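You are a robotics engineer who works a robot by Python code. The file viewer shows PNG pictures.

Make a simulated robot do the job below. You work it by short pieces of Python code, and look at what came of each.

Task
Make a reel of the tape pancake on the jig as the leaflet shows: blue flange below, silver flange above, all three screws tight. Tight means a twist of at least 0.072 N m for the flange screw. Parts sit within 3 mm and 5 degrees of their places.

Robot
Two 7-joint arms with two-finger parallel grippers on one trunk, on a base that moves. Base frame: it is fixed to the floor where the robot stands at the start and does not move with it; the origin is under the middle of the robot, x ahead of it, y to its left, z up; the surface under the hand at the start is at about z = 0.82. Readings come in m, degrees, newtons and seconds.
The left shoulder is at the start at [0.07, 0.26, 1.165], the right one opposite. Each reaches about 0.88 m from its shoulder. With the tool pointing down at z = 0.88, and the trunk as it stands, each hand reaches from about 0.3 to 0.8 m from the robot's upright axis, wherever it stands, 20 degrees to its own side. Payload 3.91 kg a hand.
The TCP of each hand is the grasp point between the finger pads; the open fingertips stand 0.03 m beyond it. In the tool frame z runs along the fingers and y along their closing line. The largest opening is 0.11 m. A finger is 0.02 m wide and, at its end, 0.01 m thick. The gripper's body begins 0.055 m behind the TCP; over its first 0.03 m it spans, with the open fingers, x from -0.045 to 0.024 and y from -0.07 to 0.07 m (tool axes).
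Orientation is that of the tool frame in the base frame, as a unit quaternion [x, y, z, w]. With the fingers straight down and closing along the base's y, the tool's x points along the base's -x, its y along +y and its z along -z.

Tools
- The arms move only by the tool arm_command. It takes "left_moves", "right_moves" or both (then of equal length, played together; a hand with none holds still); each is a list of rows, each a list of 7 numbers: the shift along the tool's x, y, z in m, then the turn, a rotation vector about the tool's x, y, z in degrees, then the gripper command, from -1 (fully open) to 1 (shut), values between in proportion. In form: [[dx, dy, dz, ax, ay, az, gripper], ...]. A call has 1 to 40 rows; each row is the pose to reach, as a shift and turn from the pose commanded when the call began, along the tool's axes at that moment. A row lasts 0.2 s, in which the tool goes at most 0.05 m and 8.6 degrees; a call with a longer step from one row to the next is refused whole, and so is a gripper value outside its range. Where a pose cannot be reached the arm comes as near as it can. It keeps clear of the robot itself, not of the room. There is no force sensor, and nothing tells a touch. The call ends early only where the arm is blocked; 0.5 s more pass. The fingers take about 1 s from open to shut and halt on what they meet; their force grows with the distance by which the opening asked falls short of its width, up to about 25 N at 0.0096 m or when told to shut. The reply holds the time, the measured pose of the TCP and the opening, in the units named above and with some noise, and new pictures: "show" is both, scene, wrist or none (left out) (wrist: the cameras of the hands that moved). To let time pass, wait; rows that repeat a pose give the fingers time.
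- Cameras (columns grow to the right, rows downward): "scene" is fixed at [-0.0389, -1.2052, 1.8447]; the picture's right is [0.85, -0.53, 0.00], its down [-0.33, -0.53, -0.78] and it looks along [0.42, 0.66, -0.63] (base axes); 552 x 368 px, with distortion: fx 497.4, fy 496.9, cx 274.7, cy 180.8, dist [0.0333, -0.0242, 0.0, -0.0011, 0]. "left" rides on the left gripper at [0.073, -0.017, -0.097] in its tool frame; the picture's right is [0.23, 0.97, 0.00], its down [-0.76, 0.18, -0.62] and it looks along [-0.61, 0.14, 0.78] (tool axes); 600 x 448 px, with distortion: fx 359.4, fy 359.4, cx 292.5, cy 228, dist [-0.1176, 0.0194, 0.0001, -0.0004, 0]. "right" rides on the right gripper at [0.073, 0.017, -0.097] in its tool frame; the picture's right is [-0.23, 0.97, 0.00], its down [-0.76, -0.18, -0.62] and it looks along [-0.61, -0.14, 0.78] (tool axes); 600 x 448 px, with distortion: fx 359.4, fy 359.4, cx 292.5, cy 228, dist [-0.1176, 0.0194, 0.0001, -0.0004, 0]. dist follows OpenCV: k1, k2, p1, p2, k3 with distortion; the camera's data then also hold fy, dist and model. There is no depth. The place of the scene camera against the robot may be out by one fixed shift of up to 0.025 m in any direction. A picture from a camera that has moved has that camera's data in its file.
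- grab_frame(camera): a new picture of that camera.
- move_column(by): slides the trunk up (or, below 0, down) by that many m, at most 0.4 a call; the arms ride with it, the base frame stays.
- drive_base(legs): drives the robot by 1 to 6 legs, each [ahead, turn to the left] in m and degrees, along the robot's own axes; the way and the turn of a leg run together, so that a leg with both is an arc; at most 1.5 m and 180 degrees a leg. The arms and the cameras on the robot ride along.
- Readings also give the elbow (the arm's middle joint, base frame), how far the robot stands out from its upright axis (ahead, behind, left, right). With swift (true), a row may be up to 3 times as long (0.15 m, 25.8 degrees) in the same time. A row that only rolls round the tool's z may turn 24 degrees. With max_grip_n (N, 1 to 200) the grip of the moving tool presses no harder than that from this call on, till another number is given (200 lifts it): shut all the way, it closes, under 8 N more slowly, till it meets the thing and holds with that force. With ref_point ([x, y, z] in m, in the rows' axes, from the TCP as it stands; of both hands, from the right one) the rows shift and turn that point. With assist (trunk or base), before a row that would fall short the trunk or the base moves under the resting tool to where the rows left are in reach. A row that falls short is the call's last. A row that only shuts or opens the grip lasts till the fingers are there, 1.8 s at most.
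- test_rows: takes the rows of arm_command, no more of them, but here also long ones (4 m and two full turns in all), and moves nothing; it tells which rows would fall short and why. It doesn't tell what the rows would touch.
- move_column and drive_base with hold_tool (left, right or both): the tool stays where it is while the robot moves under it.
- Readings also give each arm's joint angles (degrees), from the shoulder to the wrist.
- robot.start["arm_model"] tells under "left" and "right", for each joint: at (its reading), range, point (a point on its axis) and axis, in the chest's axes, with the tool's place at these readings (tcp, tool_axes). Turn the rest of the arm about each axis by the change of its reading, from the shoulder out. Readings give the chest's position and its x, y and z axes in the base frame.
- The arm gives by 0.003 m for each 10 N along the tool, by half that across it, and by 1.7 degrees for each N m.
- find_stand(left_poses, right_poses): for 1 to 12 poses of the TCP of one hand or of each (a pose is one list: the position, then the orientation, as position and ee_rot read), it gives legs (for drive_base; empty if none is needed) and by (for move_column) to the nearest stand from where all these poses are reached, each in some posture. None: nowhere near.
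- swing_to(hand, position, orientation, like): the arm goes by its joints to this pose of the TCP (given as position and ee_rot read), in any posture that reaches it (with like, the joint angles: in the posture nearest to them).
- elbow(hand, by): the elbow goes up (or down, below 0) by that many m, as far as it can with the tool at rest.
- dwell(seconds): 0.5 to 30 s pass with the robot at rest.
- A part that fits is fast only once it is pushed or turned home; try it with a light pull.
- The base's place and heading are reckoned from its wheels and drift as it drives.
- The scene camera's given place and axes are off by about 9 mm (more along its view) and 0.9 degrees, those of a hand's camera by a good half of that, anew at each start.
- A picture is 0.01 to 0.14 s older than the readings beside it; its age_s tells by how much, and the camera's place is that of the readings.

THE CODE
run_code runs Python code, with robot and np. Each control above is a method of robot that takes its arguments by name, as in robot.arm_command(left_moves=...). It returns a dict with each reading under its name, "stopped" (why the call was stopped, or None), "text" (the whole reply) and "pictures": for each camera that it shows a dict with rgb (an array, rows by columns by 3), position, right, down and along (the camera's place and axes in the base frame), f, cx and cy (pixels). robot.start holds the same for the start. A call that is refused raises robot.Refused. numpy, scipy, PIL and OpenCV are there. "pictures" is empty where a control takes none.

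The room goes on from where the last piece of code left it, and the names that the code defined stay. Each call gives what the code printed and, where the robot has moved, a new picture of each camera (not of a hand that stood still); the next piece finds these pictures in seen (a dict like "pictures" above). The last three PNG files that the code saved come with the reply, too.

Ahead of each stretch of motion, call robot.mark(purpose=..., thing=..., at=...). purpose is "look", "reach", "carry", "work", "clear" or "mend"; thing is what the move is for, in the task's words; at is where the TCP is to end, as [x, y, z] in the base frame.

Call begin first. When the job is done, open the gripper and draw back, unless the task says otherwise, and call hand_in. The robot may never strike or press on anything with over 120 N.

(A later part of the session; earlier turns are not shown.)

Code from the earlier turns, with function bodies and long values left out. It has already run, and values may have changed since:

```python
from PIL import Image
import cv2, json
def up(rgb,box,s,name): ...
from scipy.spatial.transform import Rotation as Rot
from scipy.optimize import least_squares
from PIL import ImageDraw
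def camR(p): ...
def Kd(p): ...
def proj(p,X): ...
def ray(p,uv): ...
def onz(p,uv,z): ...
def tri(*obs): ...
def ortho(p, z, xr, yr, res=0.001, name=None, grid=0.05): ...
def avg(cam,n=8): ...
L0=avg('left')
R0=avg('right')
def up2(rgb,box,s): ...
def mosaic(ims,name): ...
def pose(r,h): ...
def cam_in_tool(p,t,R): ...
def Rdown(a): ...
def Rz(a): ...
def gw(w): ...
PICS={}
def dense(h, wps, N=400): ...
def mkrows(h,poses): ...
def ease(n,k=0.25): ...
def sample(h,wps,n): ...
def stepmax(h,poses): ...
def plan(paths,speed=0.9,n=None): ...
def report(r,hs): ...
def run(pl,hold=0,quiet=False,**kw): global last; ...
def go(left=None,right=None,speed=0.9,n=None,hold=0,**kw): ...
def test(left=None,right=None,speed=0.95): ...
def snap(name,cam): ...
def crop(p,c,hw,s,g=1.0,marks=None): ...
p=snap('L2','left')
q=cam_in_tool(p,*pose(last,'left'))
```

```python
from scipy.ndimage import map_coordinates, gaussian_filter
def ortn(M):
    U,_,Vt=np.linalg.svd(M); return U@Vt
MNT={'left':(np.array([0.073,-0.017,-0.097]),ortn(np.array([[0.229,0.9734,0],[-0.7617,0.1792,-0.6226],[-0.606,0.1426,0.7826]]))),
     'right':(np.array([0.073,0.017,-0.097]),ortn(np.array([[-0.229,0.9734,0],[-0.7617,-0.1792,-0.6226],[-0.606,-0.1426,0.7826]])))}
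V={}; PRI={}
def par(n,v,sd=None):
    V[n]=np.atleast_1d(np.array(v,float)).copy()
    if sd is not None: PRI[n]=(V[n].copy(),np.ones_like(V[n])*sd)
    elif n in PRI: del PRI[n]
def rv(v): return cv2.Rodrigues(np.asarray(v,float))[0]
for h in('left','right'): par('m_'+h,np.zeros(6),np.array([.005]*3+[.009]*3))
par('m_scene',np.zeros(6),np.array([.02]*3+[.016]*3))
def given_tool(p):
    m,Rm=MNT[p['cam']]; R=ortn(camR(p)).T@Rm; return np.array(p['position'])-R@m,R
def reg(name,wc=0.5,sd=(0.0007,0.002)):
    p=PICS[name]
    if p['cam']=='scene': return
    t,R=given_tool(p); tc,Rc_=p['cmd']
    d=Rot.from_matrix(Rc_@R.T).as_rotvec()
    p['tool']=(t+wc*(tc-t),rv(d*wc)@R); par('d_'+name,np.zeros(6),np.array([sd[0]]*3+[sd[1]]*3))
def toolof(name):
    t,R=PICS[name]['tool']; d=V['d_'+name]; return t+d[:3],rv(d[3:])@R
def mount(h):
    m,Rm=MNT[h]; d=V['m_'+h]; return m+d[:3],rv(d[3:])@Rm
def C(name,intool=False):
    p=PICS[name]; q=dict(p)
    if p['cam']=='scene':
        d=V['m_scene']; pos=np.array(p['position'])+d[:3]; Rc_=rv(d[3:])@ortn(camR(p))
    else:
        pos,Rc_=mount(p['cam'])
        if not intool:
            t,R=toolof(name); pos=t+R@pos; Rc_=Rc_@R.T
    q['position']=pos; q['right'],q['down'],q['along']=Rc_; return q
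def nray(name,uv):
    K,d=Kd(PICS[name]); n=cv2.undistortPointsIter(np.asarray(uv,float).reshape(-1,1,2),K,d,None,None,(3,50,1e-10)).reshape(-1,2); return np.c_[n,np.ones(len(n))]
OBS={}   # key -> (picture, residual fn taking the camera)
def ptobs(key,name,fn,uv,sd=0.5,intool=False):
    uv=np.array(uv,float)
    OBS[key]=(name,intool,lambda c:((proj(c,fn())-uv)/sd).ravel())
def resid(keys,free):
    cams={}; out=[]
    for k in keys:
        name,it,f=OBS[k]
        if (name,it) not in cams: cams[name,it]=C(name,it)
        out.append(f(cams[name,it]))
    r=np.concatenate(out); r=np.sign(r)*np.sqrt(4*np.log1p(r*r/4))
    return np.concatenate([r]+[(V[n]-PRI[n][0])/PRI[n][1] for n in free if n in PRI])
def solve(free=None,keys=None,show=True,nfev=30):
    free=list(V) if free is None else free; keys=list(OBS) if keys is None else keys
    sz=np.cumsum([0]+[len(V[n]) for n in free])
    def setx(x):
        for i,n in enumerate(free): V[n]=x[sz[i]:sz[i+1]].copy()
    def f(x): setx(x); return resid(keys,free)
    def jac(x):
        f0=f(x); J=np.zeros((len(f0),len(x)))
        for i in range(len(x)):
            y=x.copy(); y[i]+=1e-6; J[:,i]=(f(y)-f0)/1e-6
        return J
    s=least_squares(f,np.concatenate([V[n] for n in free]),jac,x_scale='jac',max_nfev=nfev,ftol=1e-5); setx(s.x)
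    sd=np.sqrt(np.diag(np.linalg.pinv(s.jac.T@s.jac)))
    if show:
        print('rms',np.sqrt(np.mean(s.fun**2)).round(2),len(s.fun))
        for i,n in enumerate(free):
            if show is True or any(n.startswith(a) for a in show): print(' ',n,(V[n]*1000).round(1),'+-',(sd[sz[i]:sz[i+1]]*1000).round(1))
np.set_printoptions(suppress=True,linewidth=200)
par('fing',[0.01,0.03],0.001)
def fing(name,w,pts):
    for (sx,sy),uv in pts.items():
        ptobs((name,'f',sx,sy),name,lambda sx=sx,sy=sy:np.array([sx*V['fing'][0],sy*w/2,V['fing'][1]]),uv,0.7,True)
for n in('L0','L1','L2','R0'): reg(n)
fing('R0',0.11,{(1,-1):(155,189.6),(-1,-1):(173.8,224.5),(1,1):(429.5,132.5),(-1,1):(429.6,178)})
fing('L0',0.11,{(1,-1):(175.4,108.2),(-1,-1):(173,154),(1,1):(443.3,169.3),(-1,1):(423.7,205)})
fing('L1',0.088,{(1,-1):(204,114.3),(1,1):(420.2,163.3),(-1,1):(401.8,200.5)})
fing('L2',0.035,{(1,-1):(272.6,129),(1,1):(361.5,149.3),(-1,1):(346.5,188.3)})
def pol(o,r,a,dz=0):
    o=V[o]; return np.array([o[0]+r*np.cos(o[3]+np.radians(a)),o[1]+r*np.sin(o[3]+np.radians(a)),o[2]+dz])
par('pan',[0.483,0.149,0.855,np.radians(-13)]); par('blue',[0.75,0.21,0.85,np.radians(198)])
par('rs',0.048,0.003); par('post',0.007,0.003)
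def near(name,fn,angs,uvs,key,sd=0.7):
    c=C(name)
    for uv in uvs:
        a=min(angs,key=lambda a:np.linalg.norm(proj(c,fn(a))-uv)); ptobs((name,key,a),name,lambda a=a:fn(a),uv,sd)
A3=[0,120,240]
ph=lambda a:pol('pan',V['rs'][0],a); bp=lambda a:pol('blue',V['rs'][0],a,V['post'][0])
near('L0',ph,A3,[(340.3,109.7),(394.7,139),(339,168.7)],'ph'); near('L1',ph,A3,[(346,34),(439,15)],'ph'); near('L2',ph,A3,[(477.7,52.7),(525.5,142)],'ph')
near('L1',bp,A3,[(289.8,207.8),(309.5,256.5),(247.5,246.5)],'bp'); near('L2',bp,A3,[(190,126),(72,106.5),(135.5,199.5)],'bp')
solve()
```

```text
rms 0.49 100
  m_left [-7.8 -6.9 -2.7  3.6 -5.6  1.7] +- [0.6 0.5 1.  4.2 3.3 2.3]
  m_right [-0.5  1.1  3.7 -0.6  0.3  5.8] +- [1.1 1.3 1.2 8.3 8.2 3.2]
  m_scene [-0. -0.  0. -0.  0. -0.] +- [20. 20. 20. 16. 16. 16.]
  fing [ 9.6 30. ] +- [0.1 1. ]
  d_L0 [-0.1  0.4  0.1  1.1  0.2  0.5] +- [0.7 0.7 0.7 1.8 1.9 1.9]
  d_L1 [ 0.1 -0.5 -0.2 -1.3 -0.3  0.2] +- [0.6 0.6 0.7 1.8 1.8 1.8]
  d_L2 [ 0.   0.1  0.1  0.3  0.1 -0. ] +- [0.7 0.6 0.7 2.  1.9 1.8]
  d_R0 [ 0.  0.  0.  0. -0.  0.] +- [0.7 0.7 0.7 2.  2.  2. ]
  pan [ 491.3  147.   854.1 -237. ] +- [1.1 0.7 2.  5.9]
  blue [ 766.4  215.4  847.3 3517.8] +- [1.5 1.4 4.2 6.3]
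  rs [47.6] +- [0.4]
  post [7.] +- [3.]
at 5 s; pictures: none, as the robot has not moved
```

```python
OPEN={'L0':0.11,'L1':0.088,'L2':0.035,'R0':0.11}
BODY={'left':[(0,300),(52,218),(600,300),(600,448),(0,448)],'right':[(0,385),(20,345),(572,272),(600,315),(600,448),(0,448)]}
def gmask(name):
    p=PICS[name]; m=np.zeros(p['rgb'].shape[:2],np.uint8)
    if p['cam']!='scene':
        cv2.fillPoly(m,[np.int32(BODY[p['cam']])],1); c=C(name,True); w=OPEN[name]/2
        for s in(-1,1):
            for z0,z1,th in((0.03,0.004,0.0105),(0.006,-0.045,0.016),(-0.04,-0.05,0.02)):
                X=np.array([[x,s*(w+y),z] for x in(-0.0105,0.0105) for y in(0,th) for z in(z0,z1)])
                cv2.fillConvexPoly(m,cv2.convexHull(np.int32(proj(c,X))),1)
        m=cv2.dilate(m,np.ones((7,7),np.uint8))
    for poly in p.get('excl',[]): cv2.fillPoly(m,[np.int32(poly)],1)
    m[:3]=1; m[-3:]=1; m[:,:3]=1; m[:,-3:]=1
    return m
def findedge(name,uv,nrm,rng,thr=6):
    p=PICS[name]
    if 'sm' not in p: p['sm']=gaussian_filter(p['rgb'].astype(float),(0.6,0.6,0))
    m=gmask(name); ts=np.arange(-rng-0.5,rng+0.51,0.25); out=[]; idx=[]
    for i,(u,n) in enumerate(zip(uv,nrm)):
        pts=u+ts[:,None]*n
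        if pts.min()<0 or pts[:,0].max()>m.shape[1]-1 or pts[:,1].max()>m.shape[0]-1: continue
        if m[pts[:,1].round().astype(int),pts[:,0].round().astype(int)].any(): continue
        tg=np.array([-n[1],n[0]])
        pr=np.mean([np.stack([map_coordinates(p['sm'][...,c],[(pts+k*tg)[:,1],(pts+k*tg)[:,0]],order=1) for c in range(3)],1) for k in(-1,0,1)],0)
        g=np.linalg.norm(pr[4:]-pr[:-4],axis=1); j=int(np.argmax(g))
        if g[j]<thr or j==0 or j==len(g)-1: continue
        dd=g[j-1]-2*g[j]+g[j+1]; off=0.5*(g[j-1]-g[j+1])/dd if dd<0 else 0
        out.append(u+(ts[j+2]+0.25*off)*n); idx.append(i)
    return np.array(out).reshape(-1,2),np.array(idx,int)
EDG={}
def circ(name,key,fn,sign,wall='skip',rng=3,sd=0.5,n=48,angs=None,thr=6,intool=False,far=True):
    # fn -> centre(3), radius[, rotation]; sign +1 outer edge, -1 hole; wall: what to do where the wall is seen
    def get():
        o=fn(); return o[0],o[1],(o[2] if len(o)>2 else np.eye(3))
    c=C(name,intool); ce,R,Q=get(); a=np.linspace(0,2*np.pi,n,endpoint=False) if angs is None else np.radians(angs)
    rad=np.c_[np.cos(a),np.sin(a),0*a]; X=ce+R*rad@Q.T
    seenw=sign*np.einsum('ij,ij->i',rad@Q.T,c['position']-X)>0
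    keep=np.where(seenw,wall!='skip',far); rad=rad[keep]; dz=np.where(seenw[keep],0 if isinstance(wall,str) else -wall,0.)
    if len(rad)==0: return
    loc=R*rad+np.c_[0*dz,0*dz,dz]; X=ce+loc@Q.T; tg=np.c_[-rad[:,1],rad[:,0],0*dz]@Q.T
    uv=proj(c,X); t2=proj(c,X+1e-4*tg)-uv; t2/=np.linalg.norm(t2,axis=1,keepdims=True)+1e-12; nr=np.c_[t2[:,1],-t2[:,0]]
    e,idx=findedge(name,uv,nr,rng,thr)
    if len(idx)<3: OBS.pop((name,key),None); EDG.pop((name,key),None); return
    sc=np.abs(np.einsum('ij,ij->i',proj(c,X+1e-4*rad@Q.T)-uv,nr))[idx]/1e-4; dz=dz[idx]; nv=nray(name,e)
    def f(c):
        ce,R,Q=get(); v=nv@camR(c)@Q; o=Q.T@(c['position']-ce); t=(dz-o[2])/v[:,2]; P=o[:2]+v[:,:2]*t[:,None]
        return (np.linalg.norm(P,axis=1)-R)*sc/sd
    OBS[name,key]=(name,intool,f); EDG[name,key]=e
def overlay(name,fn,s=2,extra=None):
    im=Image.fromarray(PICS[name]['rgb']); im=im.resize((im.width*s,im.height*s),Image.BICUBIC); d=ImageDraw.Draw(im)
    for k,e in EDG.items():
        if k[0]==name and k in OBS:
            r=OBS[k][2](C(name,OBS[k][1]))
            for u,ri in zip(e,r):
                x,y=(u+.5)*s; d.ellipse([x-1.5,y-1.5,x+1.5,y+1.5],fill=(0,255,0) if abs(ri)<1.5 else (255,0,0))
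    if extra is not None:
        for u in np.reshape(extra,(-1,2)):
            x,y=(u+.5)*s; d.ellipse([x-1,y-1,x+1,y+1],fill=(0,255,255))
    if fn: im.save(fn)
    return im
def cen(o,dz=0): return V[o][:3]+np.array([0,0,dz])
par('Rf',0.1335,0.002); par('Rh',0.0382,0.001); par('Rho',0.057,0.002); par('Rt',0.114,0.003); par('dzt',-0.001,0.002)
par('jig',[0.490,-0.150,0.840,np.radians(178)]); par('Rb',0.085,0.005); par('hub',[0.037,0.026],0.004)
def e_pan(n,o='pan',rng=3):
    circ(n,'ph_in',lambda:(cen(o),V['Rh'][0]),-1,'top',rng); circ(n,'ph_out',lambda:(cen(o),V['Rho'][0]),1,'skip',rng); circ(n,'pt',lambda:(cen(o,V['dzt'][0]),V['Rt'][0]),1,'skip',rng)
def e_fl(n,o,rng=3):
    circ(n,o+'_in',lambda:(cen(o),V['Rh'][0]),-1,'skip',rng); circ(n,o+'_out',lambda:(cen(o),V['Rf'][0]),1,0.0015,rng,n=72)
def e_jig(n,rng=3):
    circ(n,'jb',lambda:(cen('jig'),V['Rb'][0]),1,'skip',rng); circ(n,'jh',lambda:(cen('jig',V['hub'][1]),V['hub'][0]),1,'skip',rng)
    circ(n,'jh0',lambda:(cen('jig'),V['hub'][0]),1,'top',rng,far=False)
for rng in(6,3,2):
    for n in('L0','L1','L2'): e_pan(n,rng=rng); e_fl(n,'blue',rng)
    for n in('L0','R0'): e_jig(n,rng)
    solve(show=rng==2)
overlay('L0','a.png'); overlay('L2','b.png'); overlay('R0','c.png');
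```

```text
code12:62: RuntimeWarning: invalid value encountered in sqrt
  sd=np.sqrt(np.diag(np.linalg.pinv(s.jac.T@s.jac)))
rms 0.49 578
  m_left [-7.3 -6.8 -2.6  6.9 -4.2  2.8] +- [0.3 0.3 1.  2.  1.9 1.7]
  m_right [-0.5  1.8  4.1  1.8  4.7  5.9] +- [0.6 0.7 1.1 3.9 4.3 2.5]
  m_scene [-0. -0.  0. -0.  0.  0.] +- [20. 20. 20. 16. 16. 16.]
  fing [ 9.6 29.9] +- [0.1 1. ]
  d_L0 [-0.3  0.6  0.2  1.2  0.8 -0.5] +- [0.6 0.6 0.6 1.6 1.6 1.3]
  d_L1 [-0.1 -0.5 -0.  -1.4 -0.9  0.2] +- [0.5 0.5 0.5 1.6 1.6 1.3]
  d_L2 [ 0.2 -0.2  0.1  0.5  0.3  1.2] +- [0.6 0.5 0.5 1.7 1.5 1.3]
  d_R0 [ 0.2  0.1 -0.3 -0.1 -0.1 -0.2] +- [0.7 0.7 0.7 1.9 1.9 2. ]
  pan [ 492.2  146.7  854.6 -235.6] +- [0.5 0.6 1.4 5.4]
  blue [ 766.   214.9  848.  3518.9] +- [0.9 0.9 1.5 6.1]
  rs [47.4] +- [0.2]
  post [8.4] +- [0.5]
  Rf [132.8] +- [0.4]
  Rh [37.8] +- [0.1]
  Rho [57.1] +- [0.2]
  Rt [114.9] +- [0.3]
  dzt [-1.6] +- [0.4]
  jig [ 4.88300000e+02 -1.53200000e+02  8.40900000e+02  9.78728549e+09] +- [1.2 0.7 2.4 0. ]
  Rb [84.7] +- [0.4]
  hub [36.9 22.2] +- [0.2 0.6]
at 5 s; pictures: a.png, b.png, c.png
```

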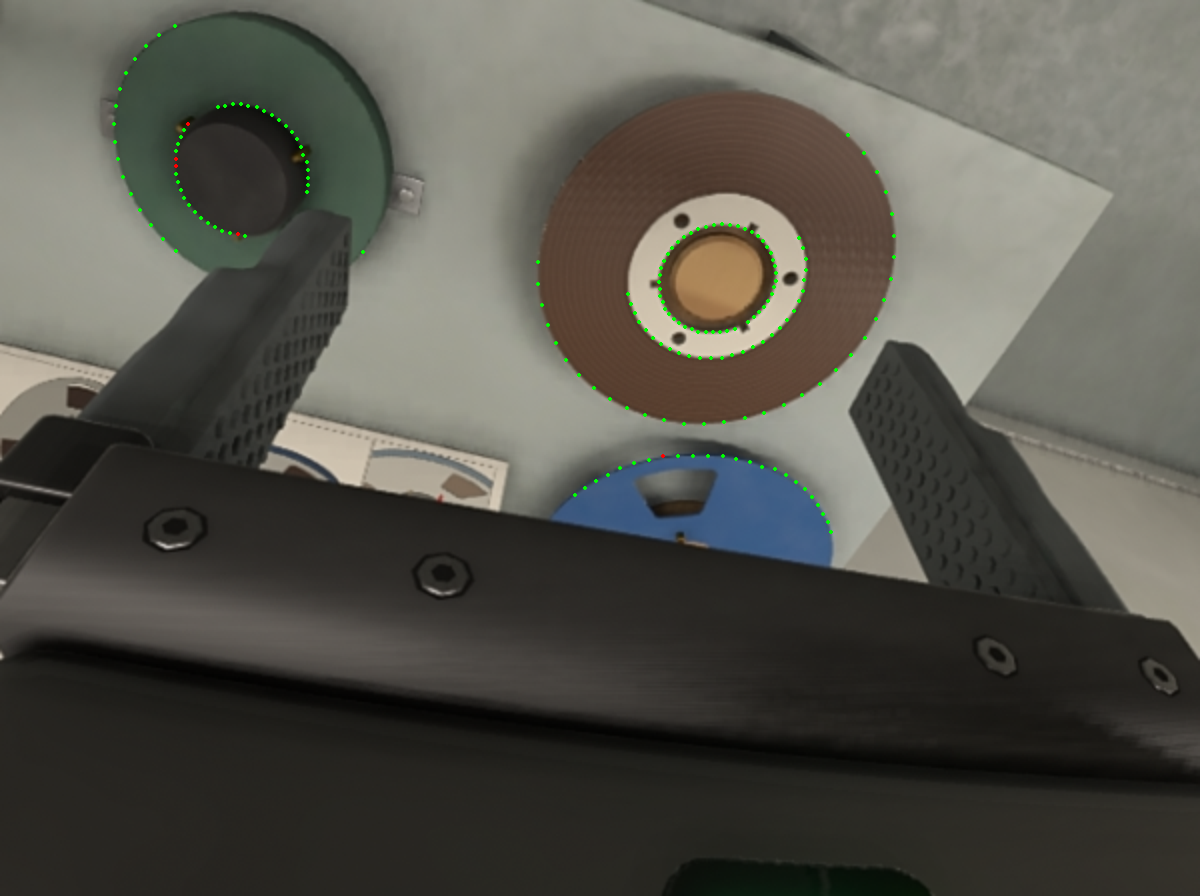

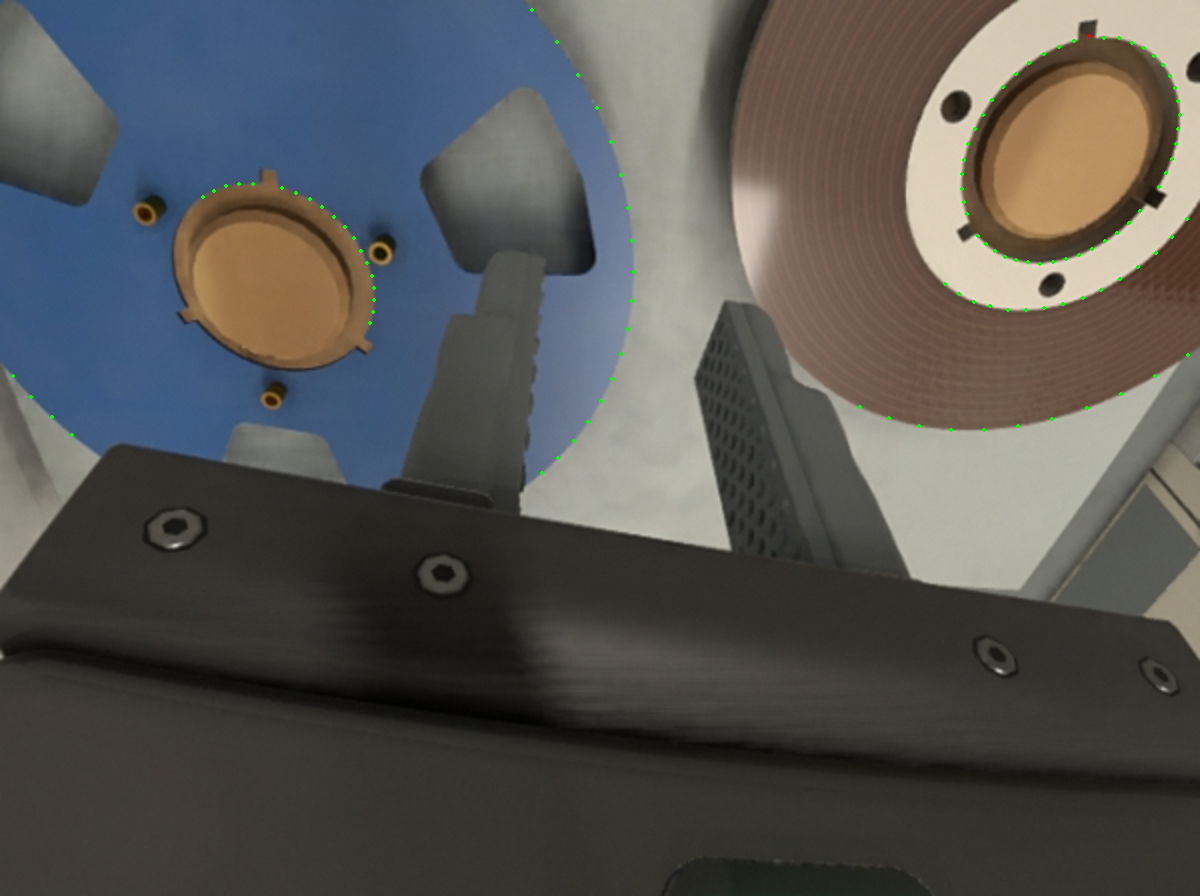

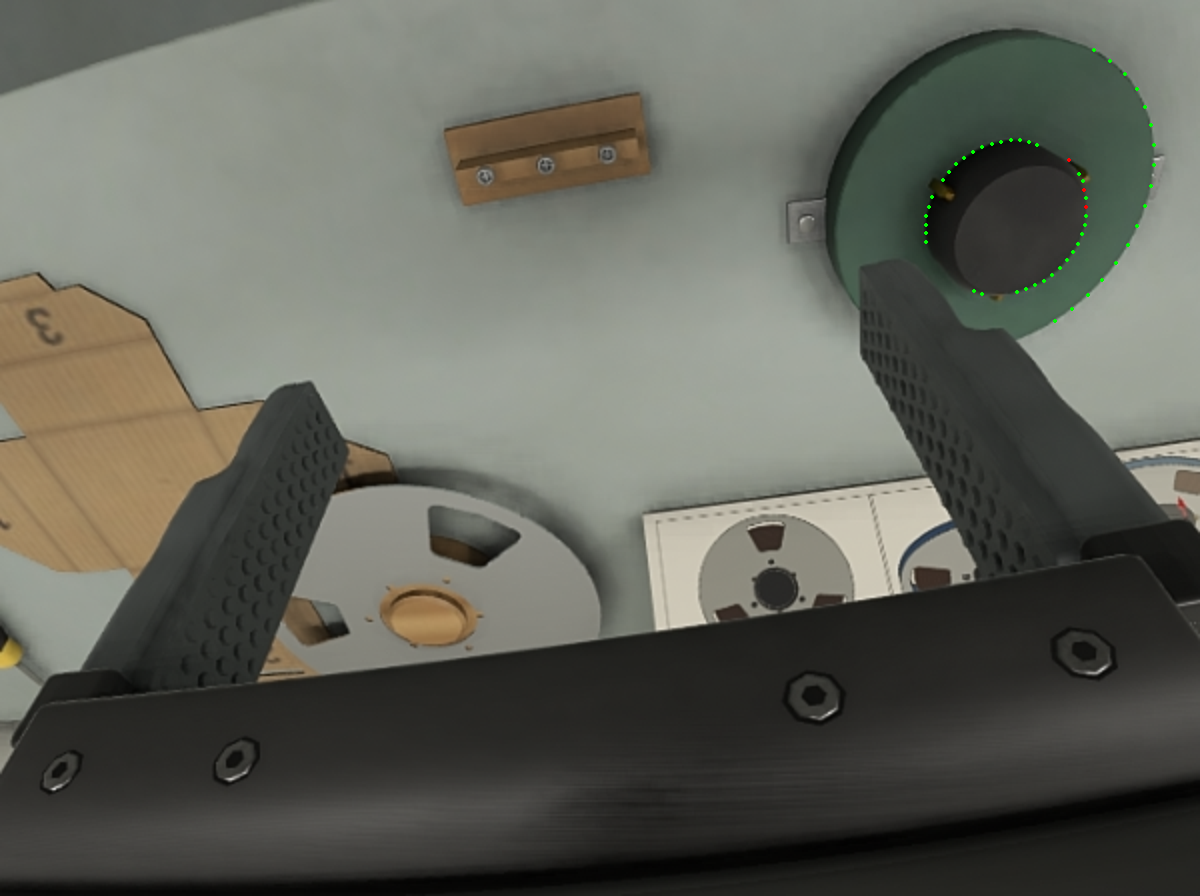

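```python
V['jig'][3]=np.radians(178); PRI['jig']=(V['jig'].copy(),np.array([.05,.05,.05,.2]))
def lortho(name,o,dz,xr,yr,res=0.0002,g=0.8,grid=0.01,intool=False,frame=None):
    # view in the object's frame: right = its +x, up = its +y
    c=C(name,intool); xs=np.arange(xr[0],xr[1],res); ys=np.arange(yr[1],yr[0],-res); X,Y=np.meshgrid(xs,ys)
    ce,Q=frame if frame is not None else (cen(o),Rz(np.degrees(V[o][3])))
    W=ce+np.stack([X,Y,0*X+dz],-1)@Q.T; uv=proj(c,W).astype(np.float32)
    im=cv2.remap(c['rgb'],uv[...,0],uv[...,1],cv2.INTER_CUBIC); I=Image.fromarray((255*(im/255.)**g).astype(np.uint8)); d=ImageDraw.Draw(I)
    gx=np.arange(np.ceil(xr[0]/grid-1e-6)*grid,xr[1],grid); gy=np.arange(np.ceil(yr[0]/grid-1e-6)*grid,yr[1],grid)
    for x in gx:
        d.text(((x-xr[0])/res-8,0),'%g'%round(x*1000,1),fill=(255,255,0))
        for y in gy:
            a,b=(x-xr[0])/res,(yr[1]-y)/res; d.ellipse([a-1,b-1,a+1,b+1],fill=(255,0,0))
    for y in gy: d.text((0,(yr[1]-y)/res-5),'%g'%round(y*1000,1),fill=(255,255,0))
    return I
lortho('L2','blue',0,(-0.06,0.14),(-0.06,0.06),0.00015).save('a.png')
mosaic([lortho('L0','jig',0,(-0.055,0.055),(-0.055,0.055),0.00018,0.6),lortho('R0','jig',0,(-0.055,0.055),(-0.055,0.055),0.00018,0.6)],'b.png')
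mosaic([lortho('L2','pan',0,(-0.06,0.06),(-0.06,0.06),0.00018),lortho('L1','blue',0,(0.02,0.14),(-0.06,0.06),0.00018)],'c.png')
```

```text
at 5 s; pictures: a.png, b.png, c.png
```

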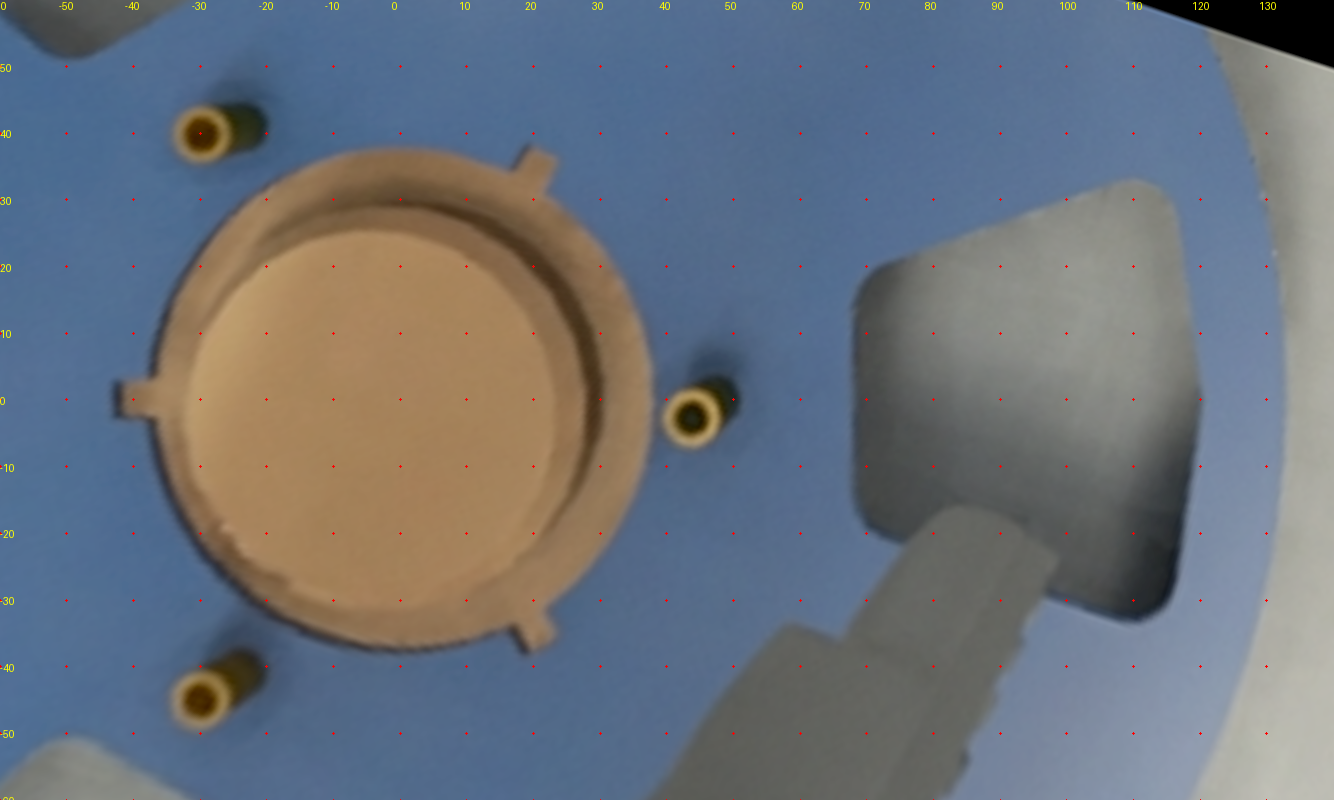

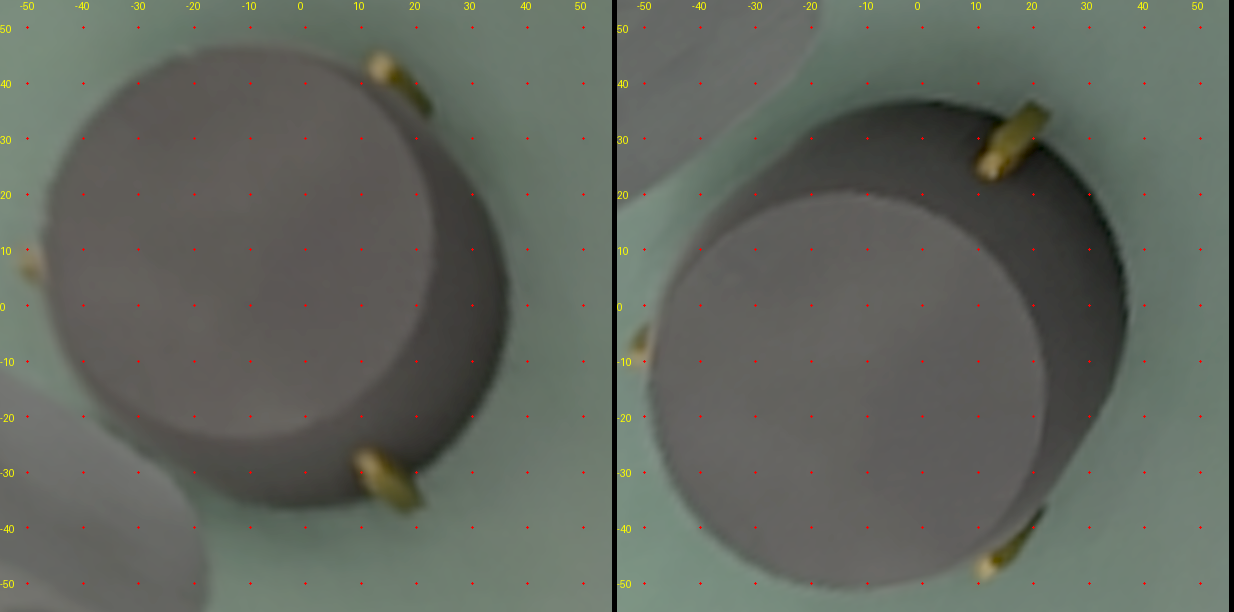

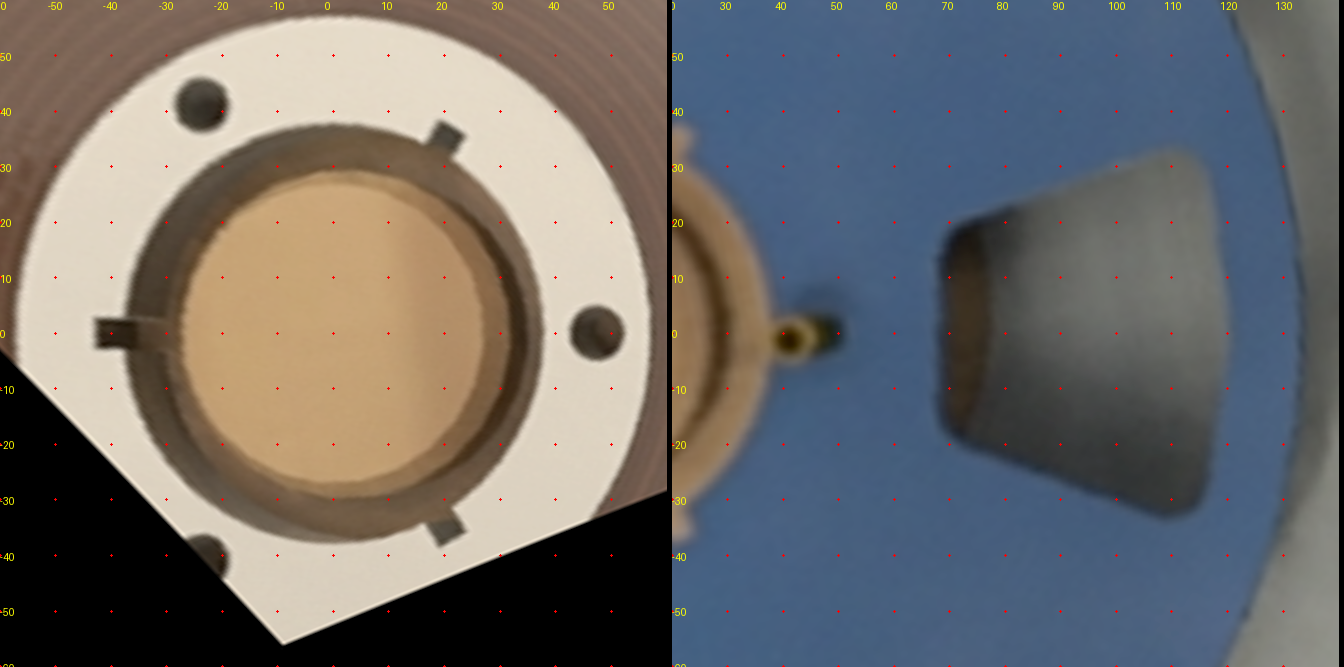

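```python
ab=np.degrees(V['blue'][3]); G=pol('blue',0.0933,0,0.0215); print(G,ab)
robot.mark(purpose='reach',thing='blue flange',at=G.round(4).tolist())
go(left=[(G+[0,0,0.035],Rdown(ab),gw(0.02)),(G,Rdown(ab),gw(0.02))],speed=0.8)
p=snap('L3','left'); OPEN['L3']=0.02; reg('L3')
for rng in(6,2):
    e_fl('L3','blue',rng); e_pan('L3',rng=rng); solve(['d_L3'],[k for k in OBS if k[0]=='L3'],show=rng==2)
overlay('L3','a.png');
```

```text
[0.67923386 0.18052757 0.86947029] 201.6153723292648
left pos [0.6786 0.1805 0.8694] err mm [-0.6 -0.  -0.1] rot err [-0.16  0.38  0.4 ] open 0.0197 q [97.2, 2.3, -130.9, 45.1, -64.1, 33.3, -110.3] elb [0.4491, 0.2551, 1.1956]
t 7.0 stopped None chest [0.0001, -0.0009, 1.166]
rms 0.33 32
  d_L3 [ 0.4 -0.7  0.5 -0.1  1.  -0.7] +- [0.1 0.2 0.1 2.  1.1 1.9]
at 7 s; pictures: scene, left, a.png
```

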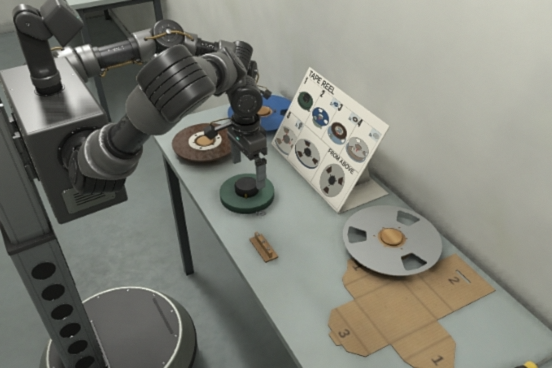

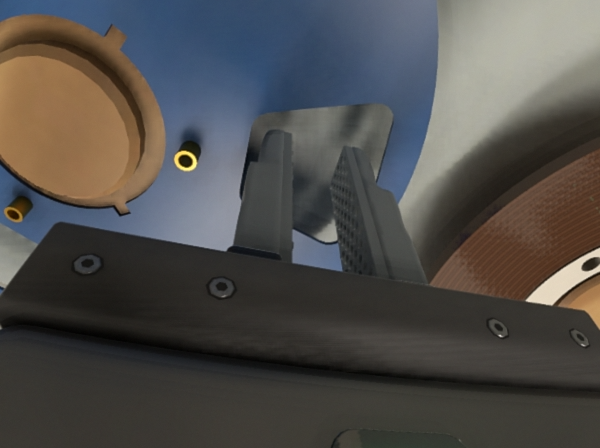

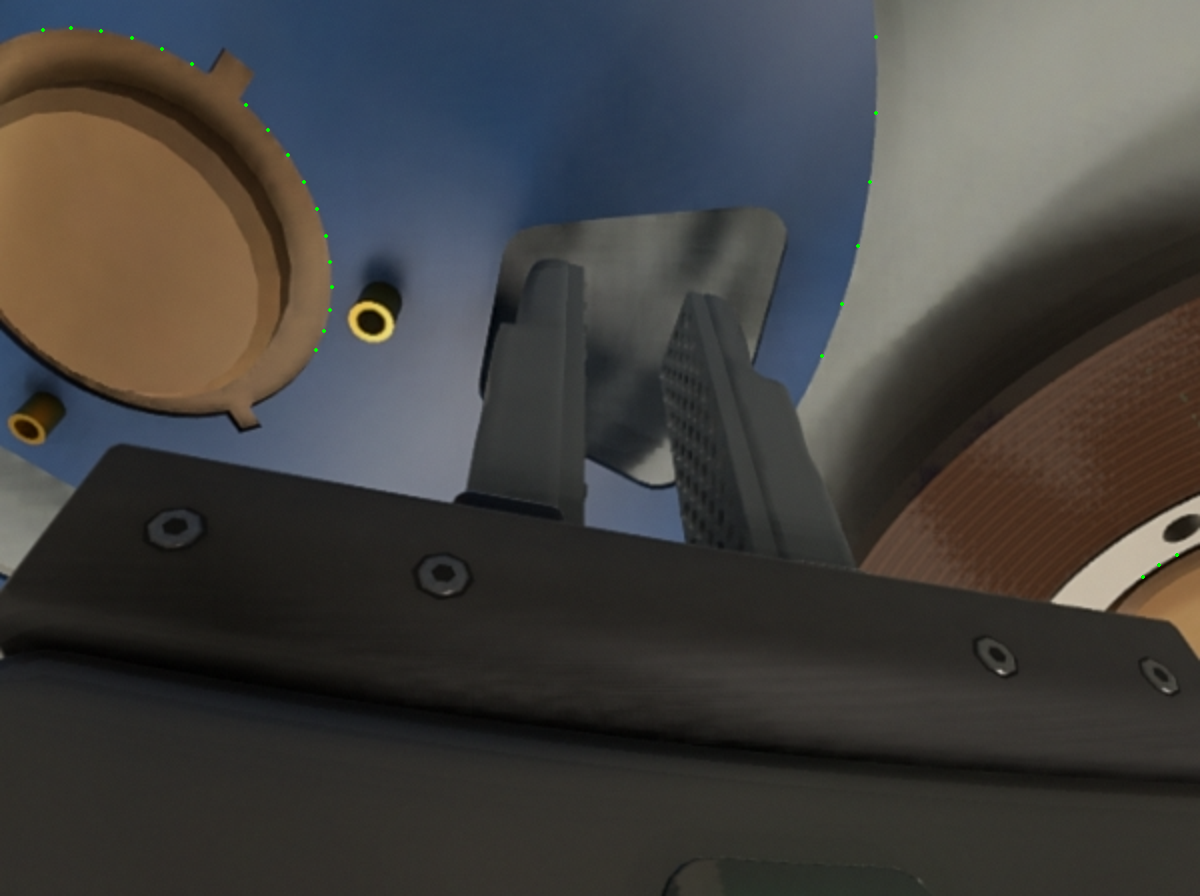

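```python
robot.mark(purpose='reach',thing='blue flange',at=G.round(4).tolist())
run({'left':[(G,Rdown(ab),gw(w)) for w in(0.028,0.036,0.046,0.046)]})
p=snap('L4','left'); OPEN['L4']=last['left_opening']; reg('L4')
```

```text
left pos [0.6782 0.1806 0.869 ] err mm [-1.   0.1 -0.5] rot err [-0.09  0.06  0.15] open 0.0336 q [97.3, 2.7, -130.4, 45.9, -64.0, 32.4, -110.1] elb [0.4491, 0.2528, 1.1952]
t 17.8 stopped None chest [-0.0, -0.0009, 1.166]
at 19 s; pictures: scene, left
```

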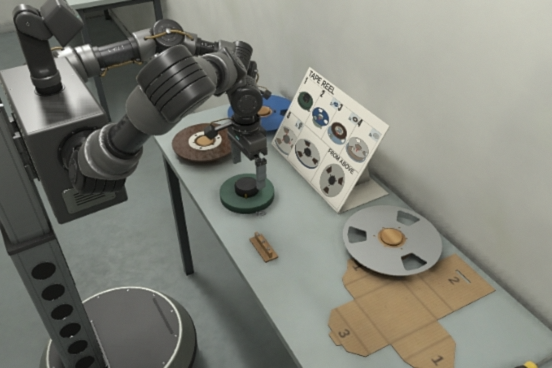

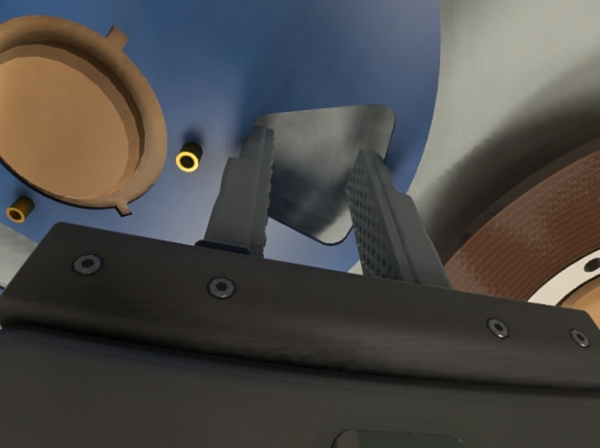

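```python
robot.mark(purpose='carry',thing='blue flange',at=[0.395,-0.15,0.868])
go(left=[(G+[0,0,0.03],Rdown(ab),gw(0.046))],n=5)
p=snap('L5','left'); OPEN['L5']=last['left_opening']; reg('L5')
mosaic([Image.fromarray(PICS['L4']['rgb']),Image.fromarray(p['rgb'])],'a.png')
```

```text
left pos [0.6801 0.1786 0.8986] err mm [ 0.9 -1.9 -0.9] rot err [-0.19  0.54  0.15] open 0.0336 q [100.3, 2.6, -130.7, 46.4, -66.0, 34.9, -110.8] elb [0.4516, 0.2546, 1.2157]
t 20.9 stopped None chest [0.0003, -0.0008, 1.166]
at 22 s; pictures: scene, left, a.png
```

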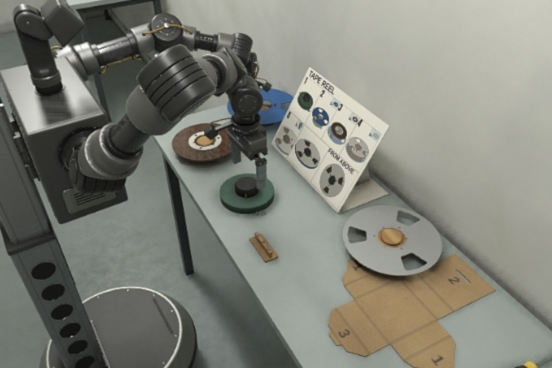

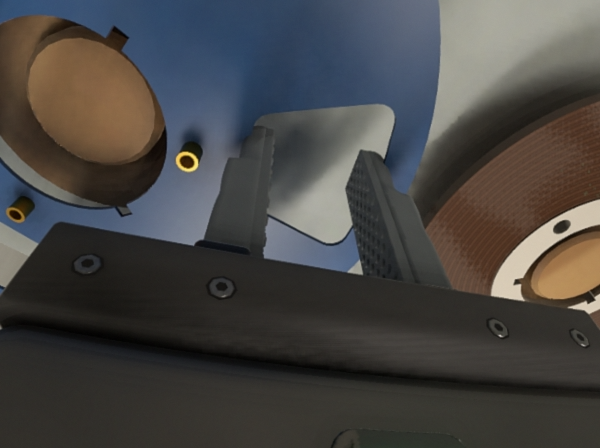

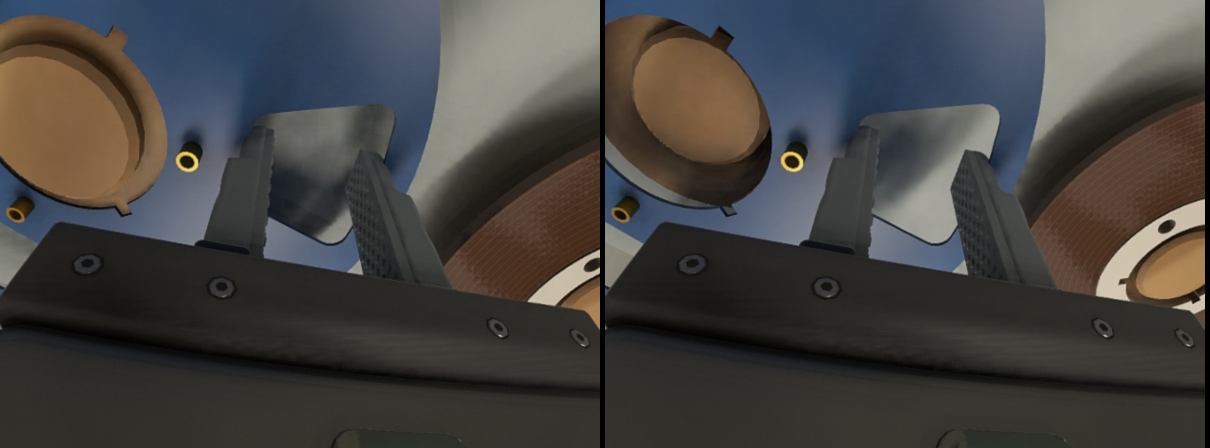

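```python
print('leaflet corners',onz(C('L0'),(254,231),0.823),onz(C('R0'),(321,256),0.823))
print('table corner',onz(C('L0'),(556,96),0.82),'edge',onz(C('L0'),(320,0),0.82),onz(C('R0'),(0,48),0.82),onz(C('R0'),(158,0),0.82))
def seg(name,key,fn,a,b,rng=3,sd=0.5,n=6,intool=False,thr=6):
    # straight edge a-b (object frame, fn -> centre, rotation)
    c=C(name,intool); a=np.array(a,float); b=np.array(b,float); ce,Q=fn()
    loc=a+(b-a)*np.linspace(0,1,n)[:,None]; uv=proj(c,ce+loc@Q.T); t2=proj(c,ce+(loc+1e-3*(b-a))@Q.T)-uv
    t2/=np.linalg.norm(t2,axis=1,keepdims=True)+1e-12; nr=np.c_[t2[:,1],-t2[:,0]]
    e,idx=findedge(name,uv,nr,rng,thr)
    if len(idx)<2: OBS.pop((name,key),None); EDG.pop((name,key),None); return
    nv=nray(name,e)
    def f(c):
        ce,Q=fn(); R=camR(c); A=R@(ce+Q@a-c['position']); B=R@(ce+Q@b-c['position']); l=np.cross(A,B); l/=np.linalg.norm(l[:2])
        return nv@l*c['f']/sd
    OBS[name,key]=(name,intool,f); EDG[name,key]=e
def keyways(name,key,fn,rng=2,intool=False,thick=0.0015,top=False):
    c=C(name,intool); ce,Q=fn()
    for a in(60,180,300):
        Ra=Rz(a)
        for j,(p0,p1,nn) in enumerate((([.0392,.0027,0],[.0418,.0027,0],[0,-1,0]),([.0392,-.0027,0],[.0418,-.0027,0],[0,1,0]))):
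            if (Q@Ra@nn)@(c['position']-ce-Q@Ra@p0)>0 and not top: continue
            seg(name,(key,a,j),fn,Ra@p0,Ra@p1,rng,n=3,intool=intool)
def windows(name,key,fn,rng=3,intool=False):
    c=C(name,intool); ce,Q=fn()
    E=[([.068,-.013,0],[.068,.013,0],[1,0,0])]+[x for s in(1,-1) for x in(([.078,s*.0226,0],[.104,s*.0319,0],[.33,-s*.94,0]),([.1196,s*.004,0],[.1166,s*.025,0],[-1,-s*.14,0]))]
    for a in(0,120,240):
        Ra=Rz(a)
        for j,(p0,p1,nn) in enumerate(E):
            if (Q@Ra@nn)@(c['position']-ce-Q@Ra@p0)>0: continue
            seg(name,(key,a,j),fn,Ra@p0,Ra@p1,rng,sd=0.8,intool=intool)
def blob(name,uv,rad,dark=True,ch=None):
    im=PICS[name]['rgb'].astype(float); g=im.mean(2) if ch is None else im@ch; uv=np.array(uv,float)
    for _ in range(6):
        x0,y0=int(uv[0]-rad-1),int(uv[1]-rad-1); Y,X=np.mgrid[max(y0,0):min(y0+int(2*rad)+4,g.shape[0]),max(x0,0):min(x0+int(2*rad)+4,g.shape[1])]
        v=g[Y,X]; m=np.hypot(X-uv[0],Y-uv[1])<=rad; lo,hi=v[m].min(),np.percentile(v[m],85)
        w=np.clip(((hi+lo)/2-v)/(hi-lo)*3+0.5,0,1)*m if dark else np.clip((v-(v[m].max()+np.percentile(v[m],15))/2)/(v[m].max()-np.percentile(v[m],15))*3+.5,0,1)*m
        uv=np.array([(w*X).sum(),(w*Y).sum()])/w.sum()
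    return uv
def inhand(n,t,R,ce,Q):
    HB[n]=(R.T@(ce-t),R.T@Q); par(n,np.zeros(6),np.array([.005]*3+[.03]*3))
HB={}
def hp(n): return HB[n][0]+V[n][:3],rv(V[n][3:])@HB[n][1]
def wp(o): return cen(o),Rz(np.degrees(V[o][3]))
def e_flh(name,fn,rng=3,intool=True,posts=False):
    circ(name,'h_in',lambda:(fn()[0],V['Rh'][0],fn()[1]),-1,0.0015,rng,intool=intool,n=60); circ(name,'h_out',lambda:(fn()[0],V['Rf'][0],fn()[1]),1,0.0015,rng,n=120,intool=intool)
    keyways(name,'h_k',fn,min(rng,2.5),intool); windows(name,'h_w',fn,rng,intool)
    if posts:
        for a in A3:
            circ(name,('h_p',a),lambda a=a:(fn()[0]+fn()[1]@Rz(a)@[V['rs'][0],0,V['post'][0]],V['rp'][0],fn()[1]),1,'top',min(rng,2),n=12,intool=intool)
par('rp',0.004,0.001)
inhand('hb',*toolof('L3'),*wp('blue'))
for rng in(4,2):
    e_flh('L5',lambda:hp('hb'),rng,posts=True); e_flh('L3',lambda:wp('blue'),rng,False,True); e_flh('L2',lambda:wp('blue'),rng,False,True)
    for n in('L2','L3'):
        for k in('blue_in','blue_out'): OBS.pop((n,k),None)
    keyways('L2','pk',lambda:wp('pan'),top=True); e_pan('L5',rng=rng)
    solve(show=rng==2,nfev=8)
print(hp('hb')[0].round(4),Rot.from_matrix(hp('hb')[1]@(Rdown(0).T).T).as_rotvec(degrees=True))
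overlay('L5','a.png'); overlay('L3','b.png');
```

```text
leaflet corners [0.69832008 0.04406311 0.823     ] [ 0.67243531 -0.37243237  0.823     ]
table corner [0.37296011 0.3999242  0.82      ] edge [0.35176538 0.05838344 0.82      ] [ 0.31361728 -0.64480894  0.82      ] [ 0.32270359 -0.46179185  0.82      ]
rms 0.66 927
  m_left [-7.7 -7.3 -2.6  5.  -7.5  1.7] +- [0.3 0.3 1.  1.4 1.6 1.6]
  m_right [-0.6  2.   4.1  1.1  5.8  6.6] +- [0.5 0.7 1.  3.8 4.2 2.4]
  m_scene [ 0.  0.  0.  0. -0. -0.] +- [20. 20. 20. 16. 16. 16.]
  fing [ 9.6 30. ] +- [0.1 0.9]
  d_L0 [-0.2  0.5  0.4  0.4 -0.  -1. ] +- [0.5 0.6 0.5 1.5 1.5 1.3]
  d_L1 [ 0.  -0.2 -0.1 -1.5 -1.6 -0.4] +- [0.5 0.5 0.5 1.6 1.5 1.2]
  d_L2 [-0.2  0.4  0.3  2.3 -1.6  0.7] +- [0.4 0.4 0.4 1.5 1.2 1.1]
  d_R0 [ 0.1  0.1 -0.4 -0.2 -0.1 -0.1] +- [0.6 0.7 0.7 1.9 1.9 2. ]
  pan [ 491.7  147.2  854.7 -234.6] +- [0.4 0.4 1.1 2.7]
  blue [ 765.4  215.5  847.8 3517.8] +- [0.4 0.5 1.1 2.2]
  rs [47.2] +- [0.1]
  post [8.] +- [0.1]
  Rf [132.7] +- [0.1]
  Rh [37.9] +- [0.]
  Rho [57.1] +- [0.1]
  Rt [114.9] +- [0.2]
  dzt [-1.5] +- [0.3]
  jig [ 488.4 -153.   839.5 3106.7] +- [  1.    0.7   2.3 200. ]
  Rb [84.9] +- [0.3]
  hub [36.9 22.4] +- [0.2 0.6]
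  d_L3 [ 0.2 -0.2  0.2 -5.   2.1  1.1] +- [0.4 0.4 0.4 1.6 1.5 1.4]
  d_L4 [0. 0. 0. 0. 0. 0.] +- [0.7 0.7 0.7 2.  2.  2. ]
  d_L5 [ 0.2 -0.5 -0.3  0.1 -0.5  0.7] +- [0.6 0.5 0.5 2.  1.9 1.8]
  rp [3.9] +- [0.]
  hb [ -0.5   0.6   0.6 -11.7   3.2   1.6] +- [0.3 0.1 1.  2.7 3.1 2.1]
[-0.0017 -0.0932  0.0217] [-0.41750794  0.2206507   0.17263545]
at 22 s; pictures: a.png, b.png
```

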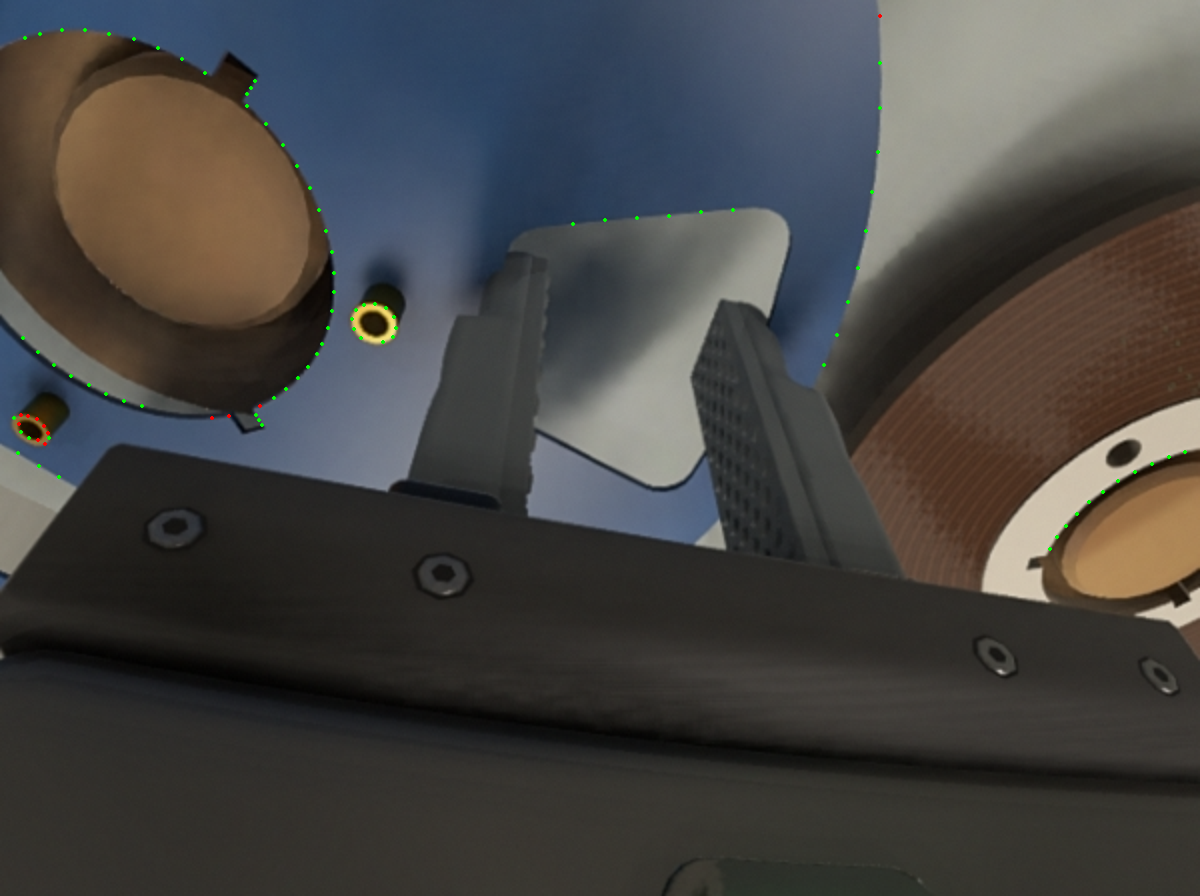

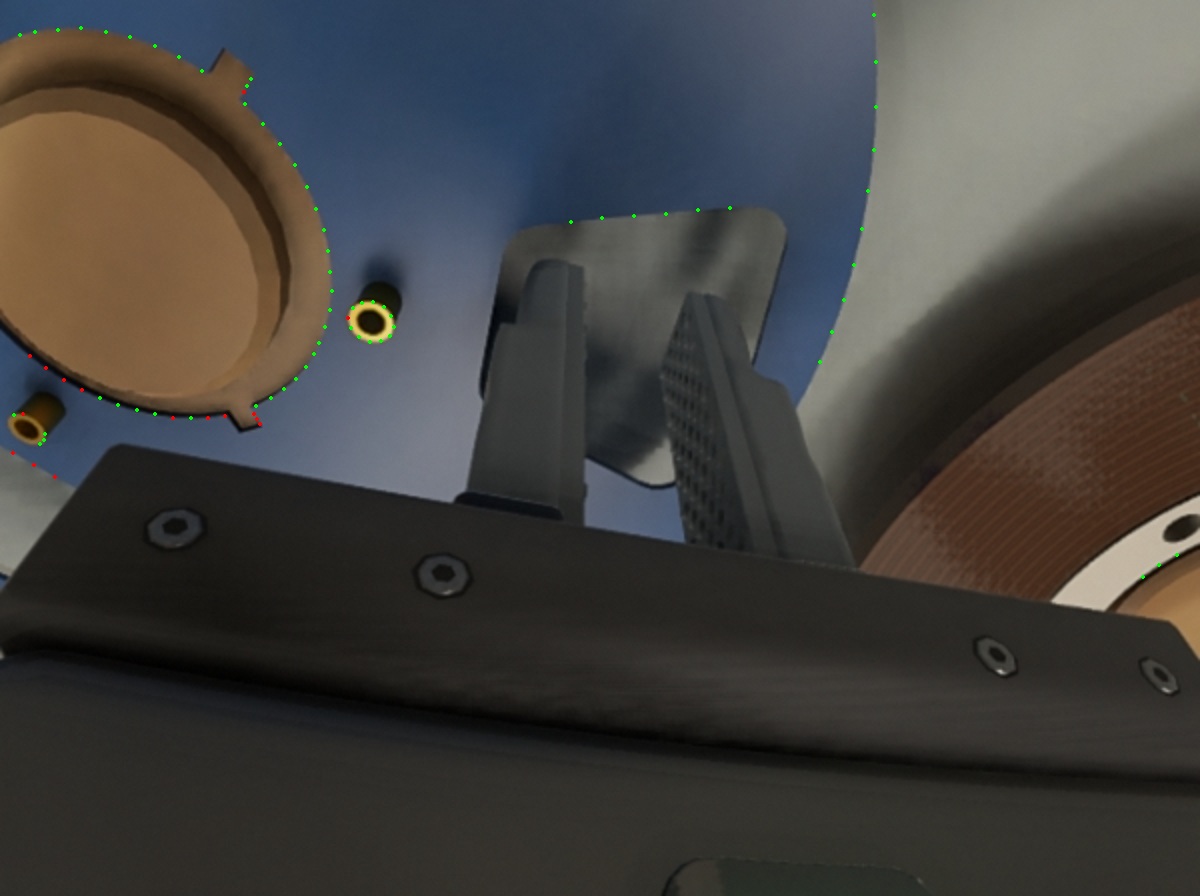

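```python
def toolfor(hn,ce,a,Q=None):
    c,Qh=hp(hn); Q=Rz(a) if Q is None else Q; R=Q@Qh.T; return np.array(ce)-R@c,R
J=cen('jig'); aj=np.degrees(V['jig'][3]); g=gw(0.046)
W=[(*toolfor('hb',(0.66,0.205,0.897),198),g),(*toolfor('hb',(0.545,0.13,0.90),192),g),(*toolfor('hb',(0.495,-0.06,0.897),181),g),(*toolfor('hb',(J[0],J[1],0.878),aj),g)]
test(left=W)
robot.mark(purpose='carry',thing='blue flange',at=W[-1][0].round(4).tolist())
go(left=W,speed=0.7)
p=snap('L6','left'); OPEN['L6']=last['left_opening']; reg('L6')
p2=snap('R1','right'); OPEN['R1']=0.11; reg('R1')
up2(p['rgb'],(0,0,240,240),4).save('a.png'); up2(p2['rgb'],(360,0,600,200),5).save('b.png')
```

```text
15 every row is in reach
left pos [ 0.3959 -0.152   0.8971] err mm [ 0.9 -0.2 -1.9] rot err [-0.05  0.42  0.21] open 0.0336 q [94.8, -23.4, -96.6, 79.0, -82.6, 5.9, -79.3] elb [0.4029, 0.0814, 1.1927]
t 28.8 stopped None chest [0.0014, -0.001, 1.1682]
at 30 s; pictures: scene, left, a.png, b.png
```

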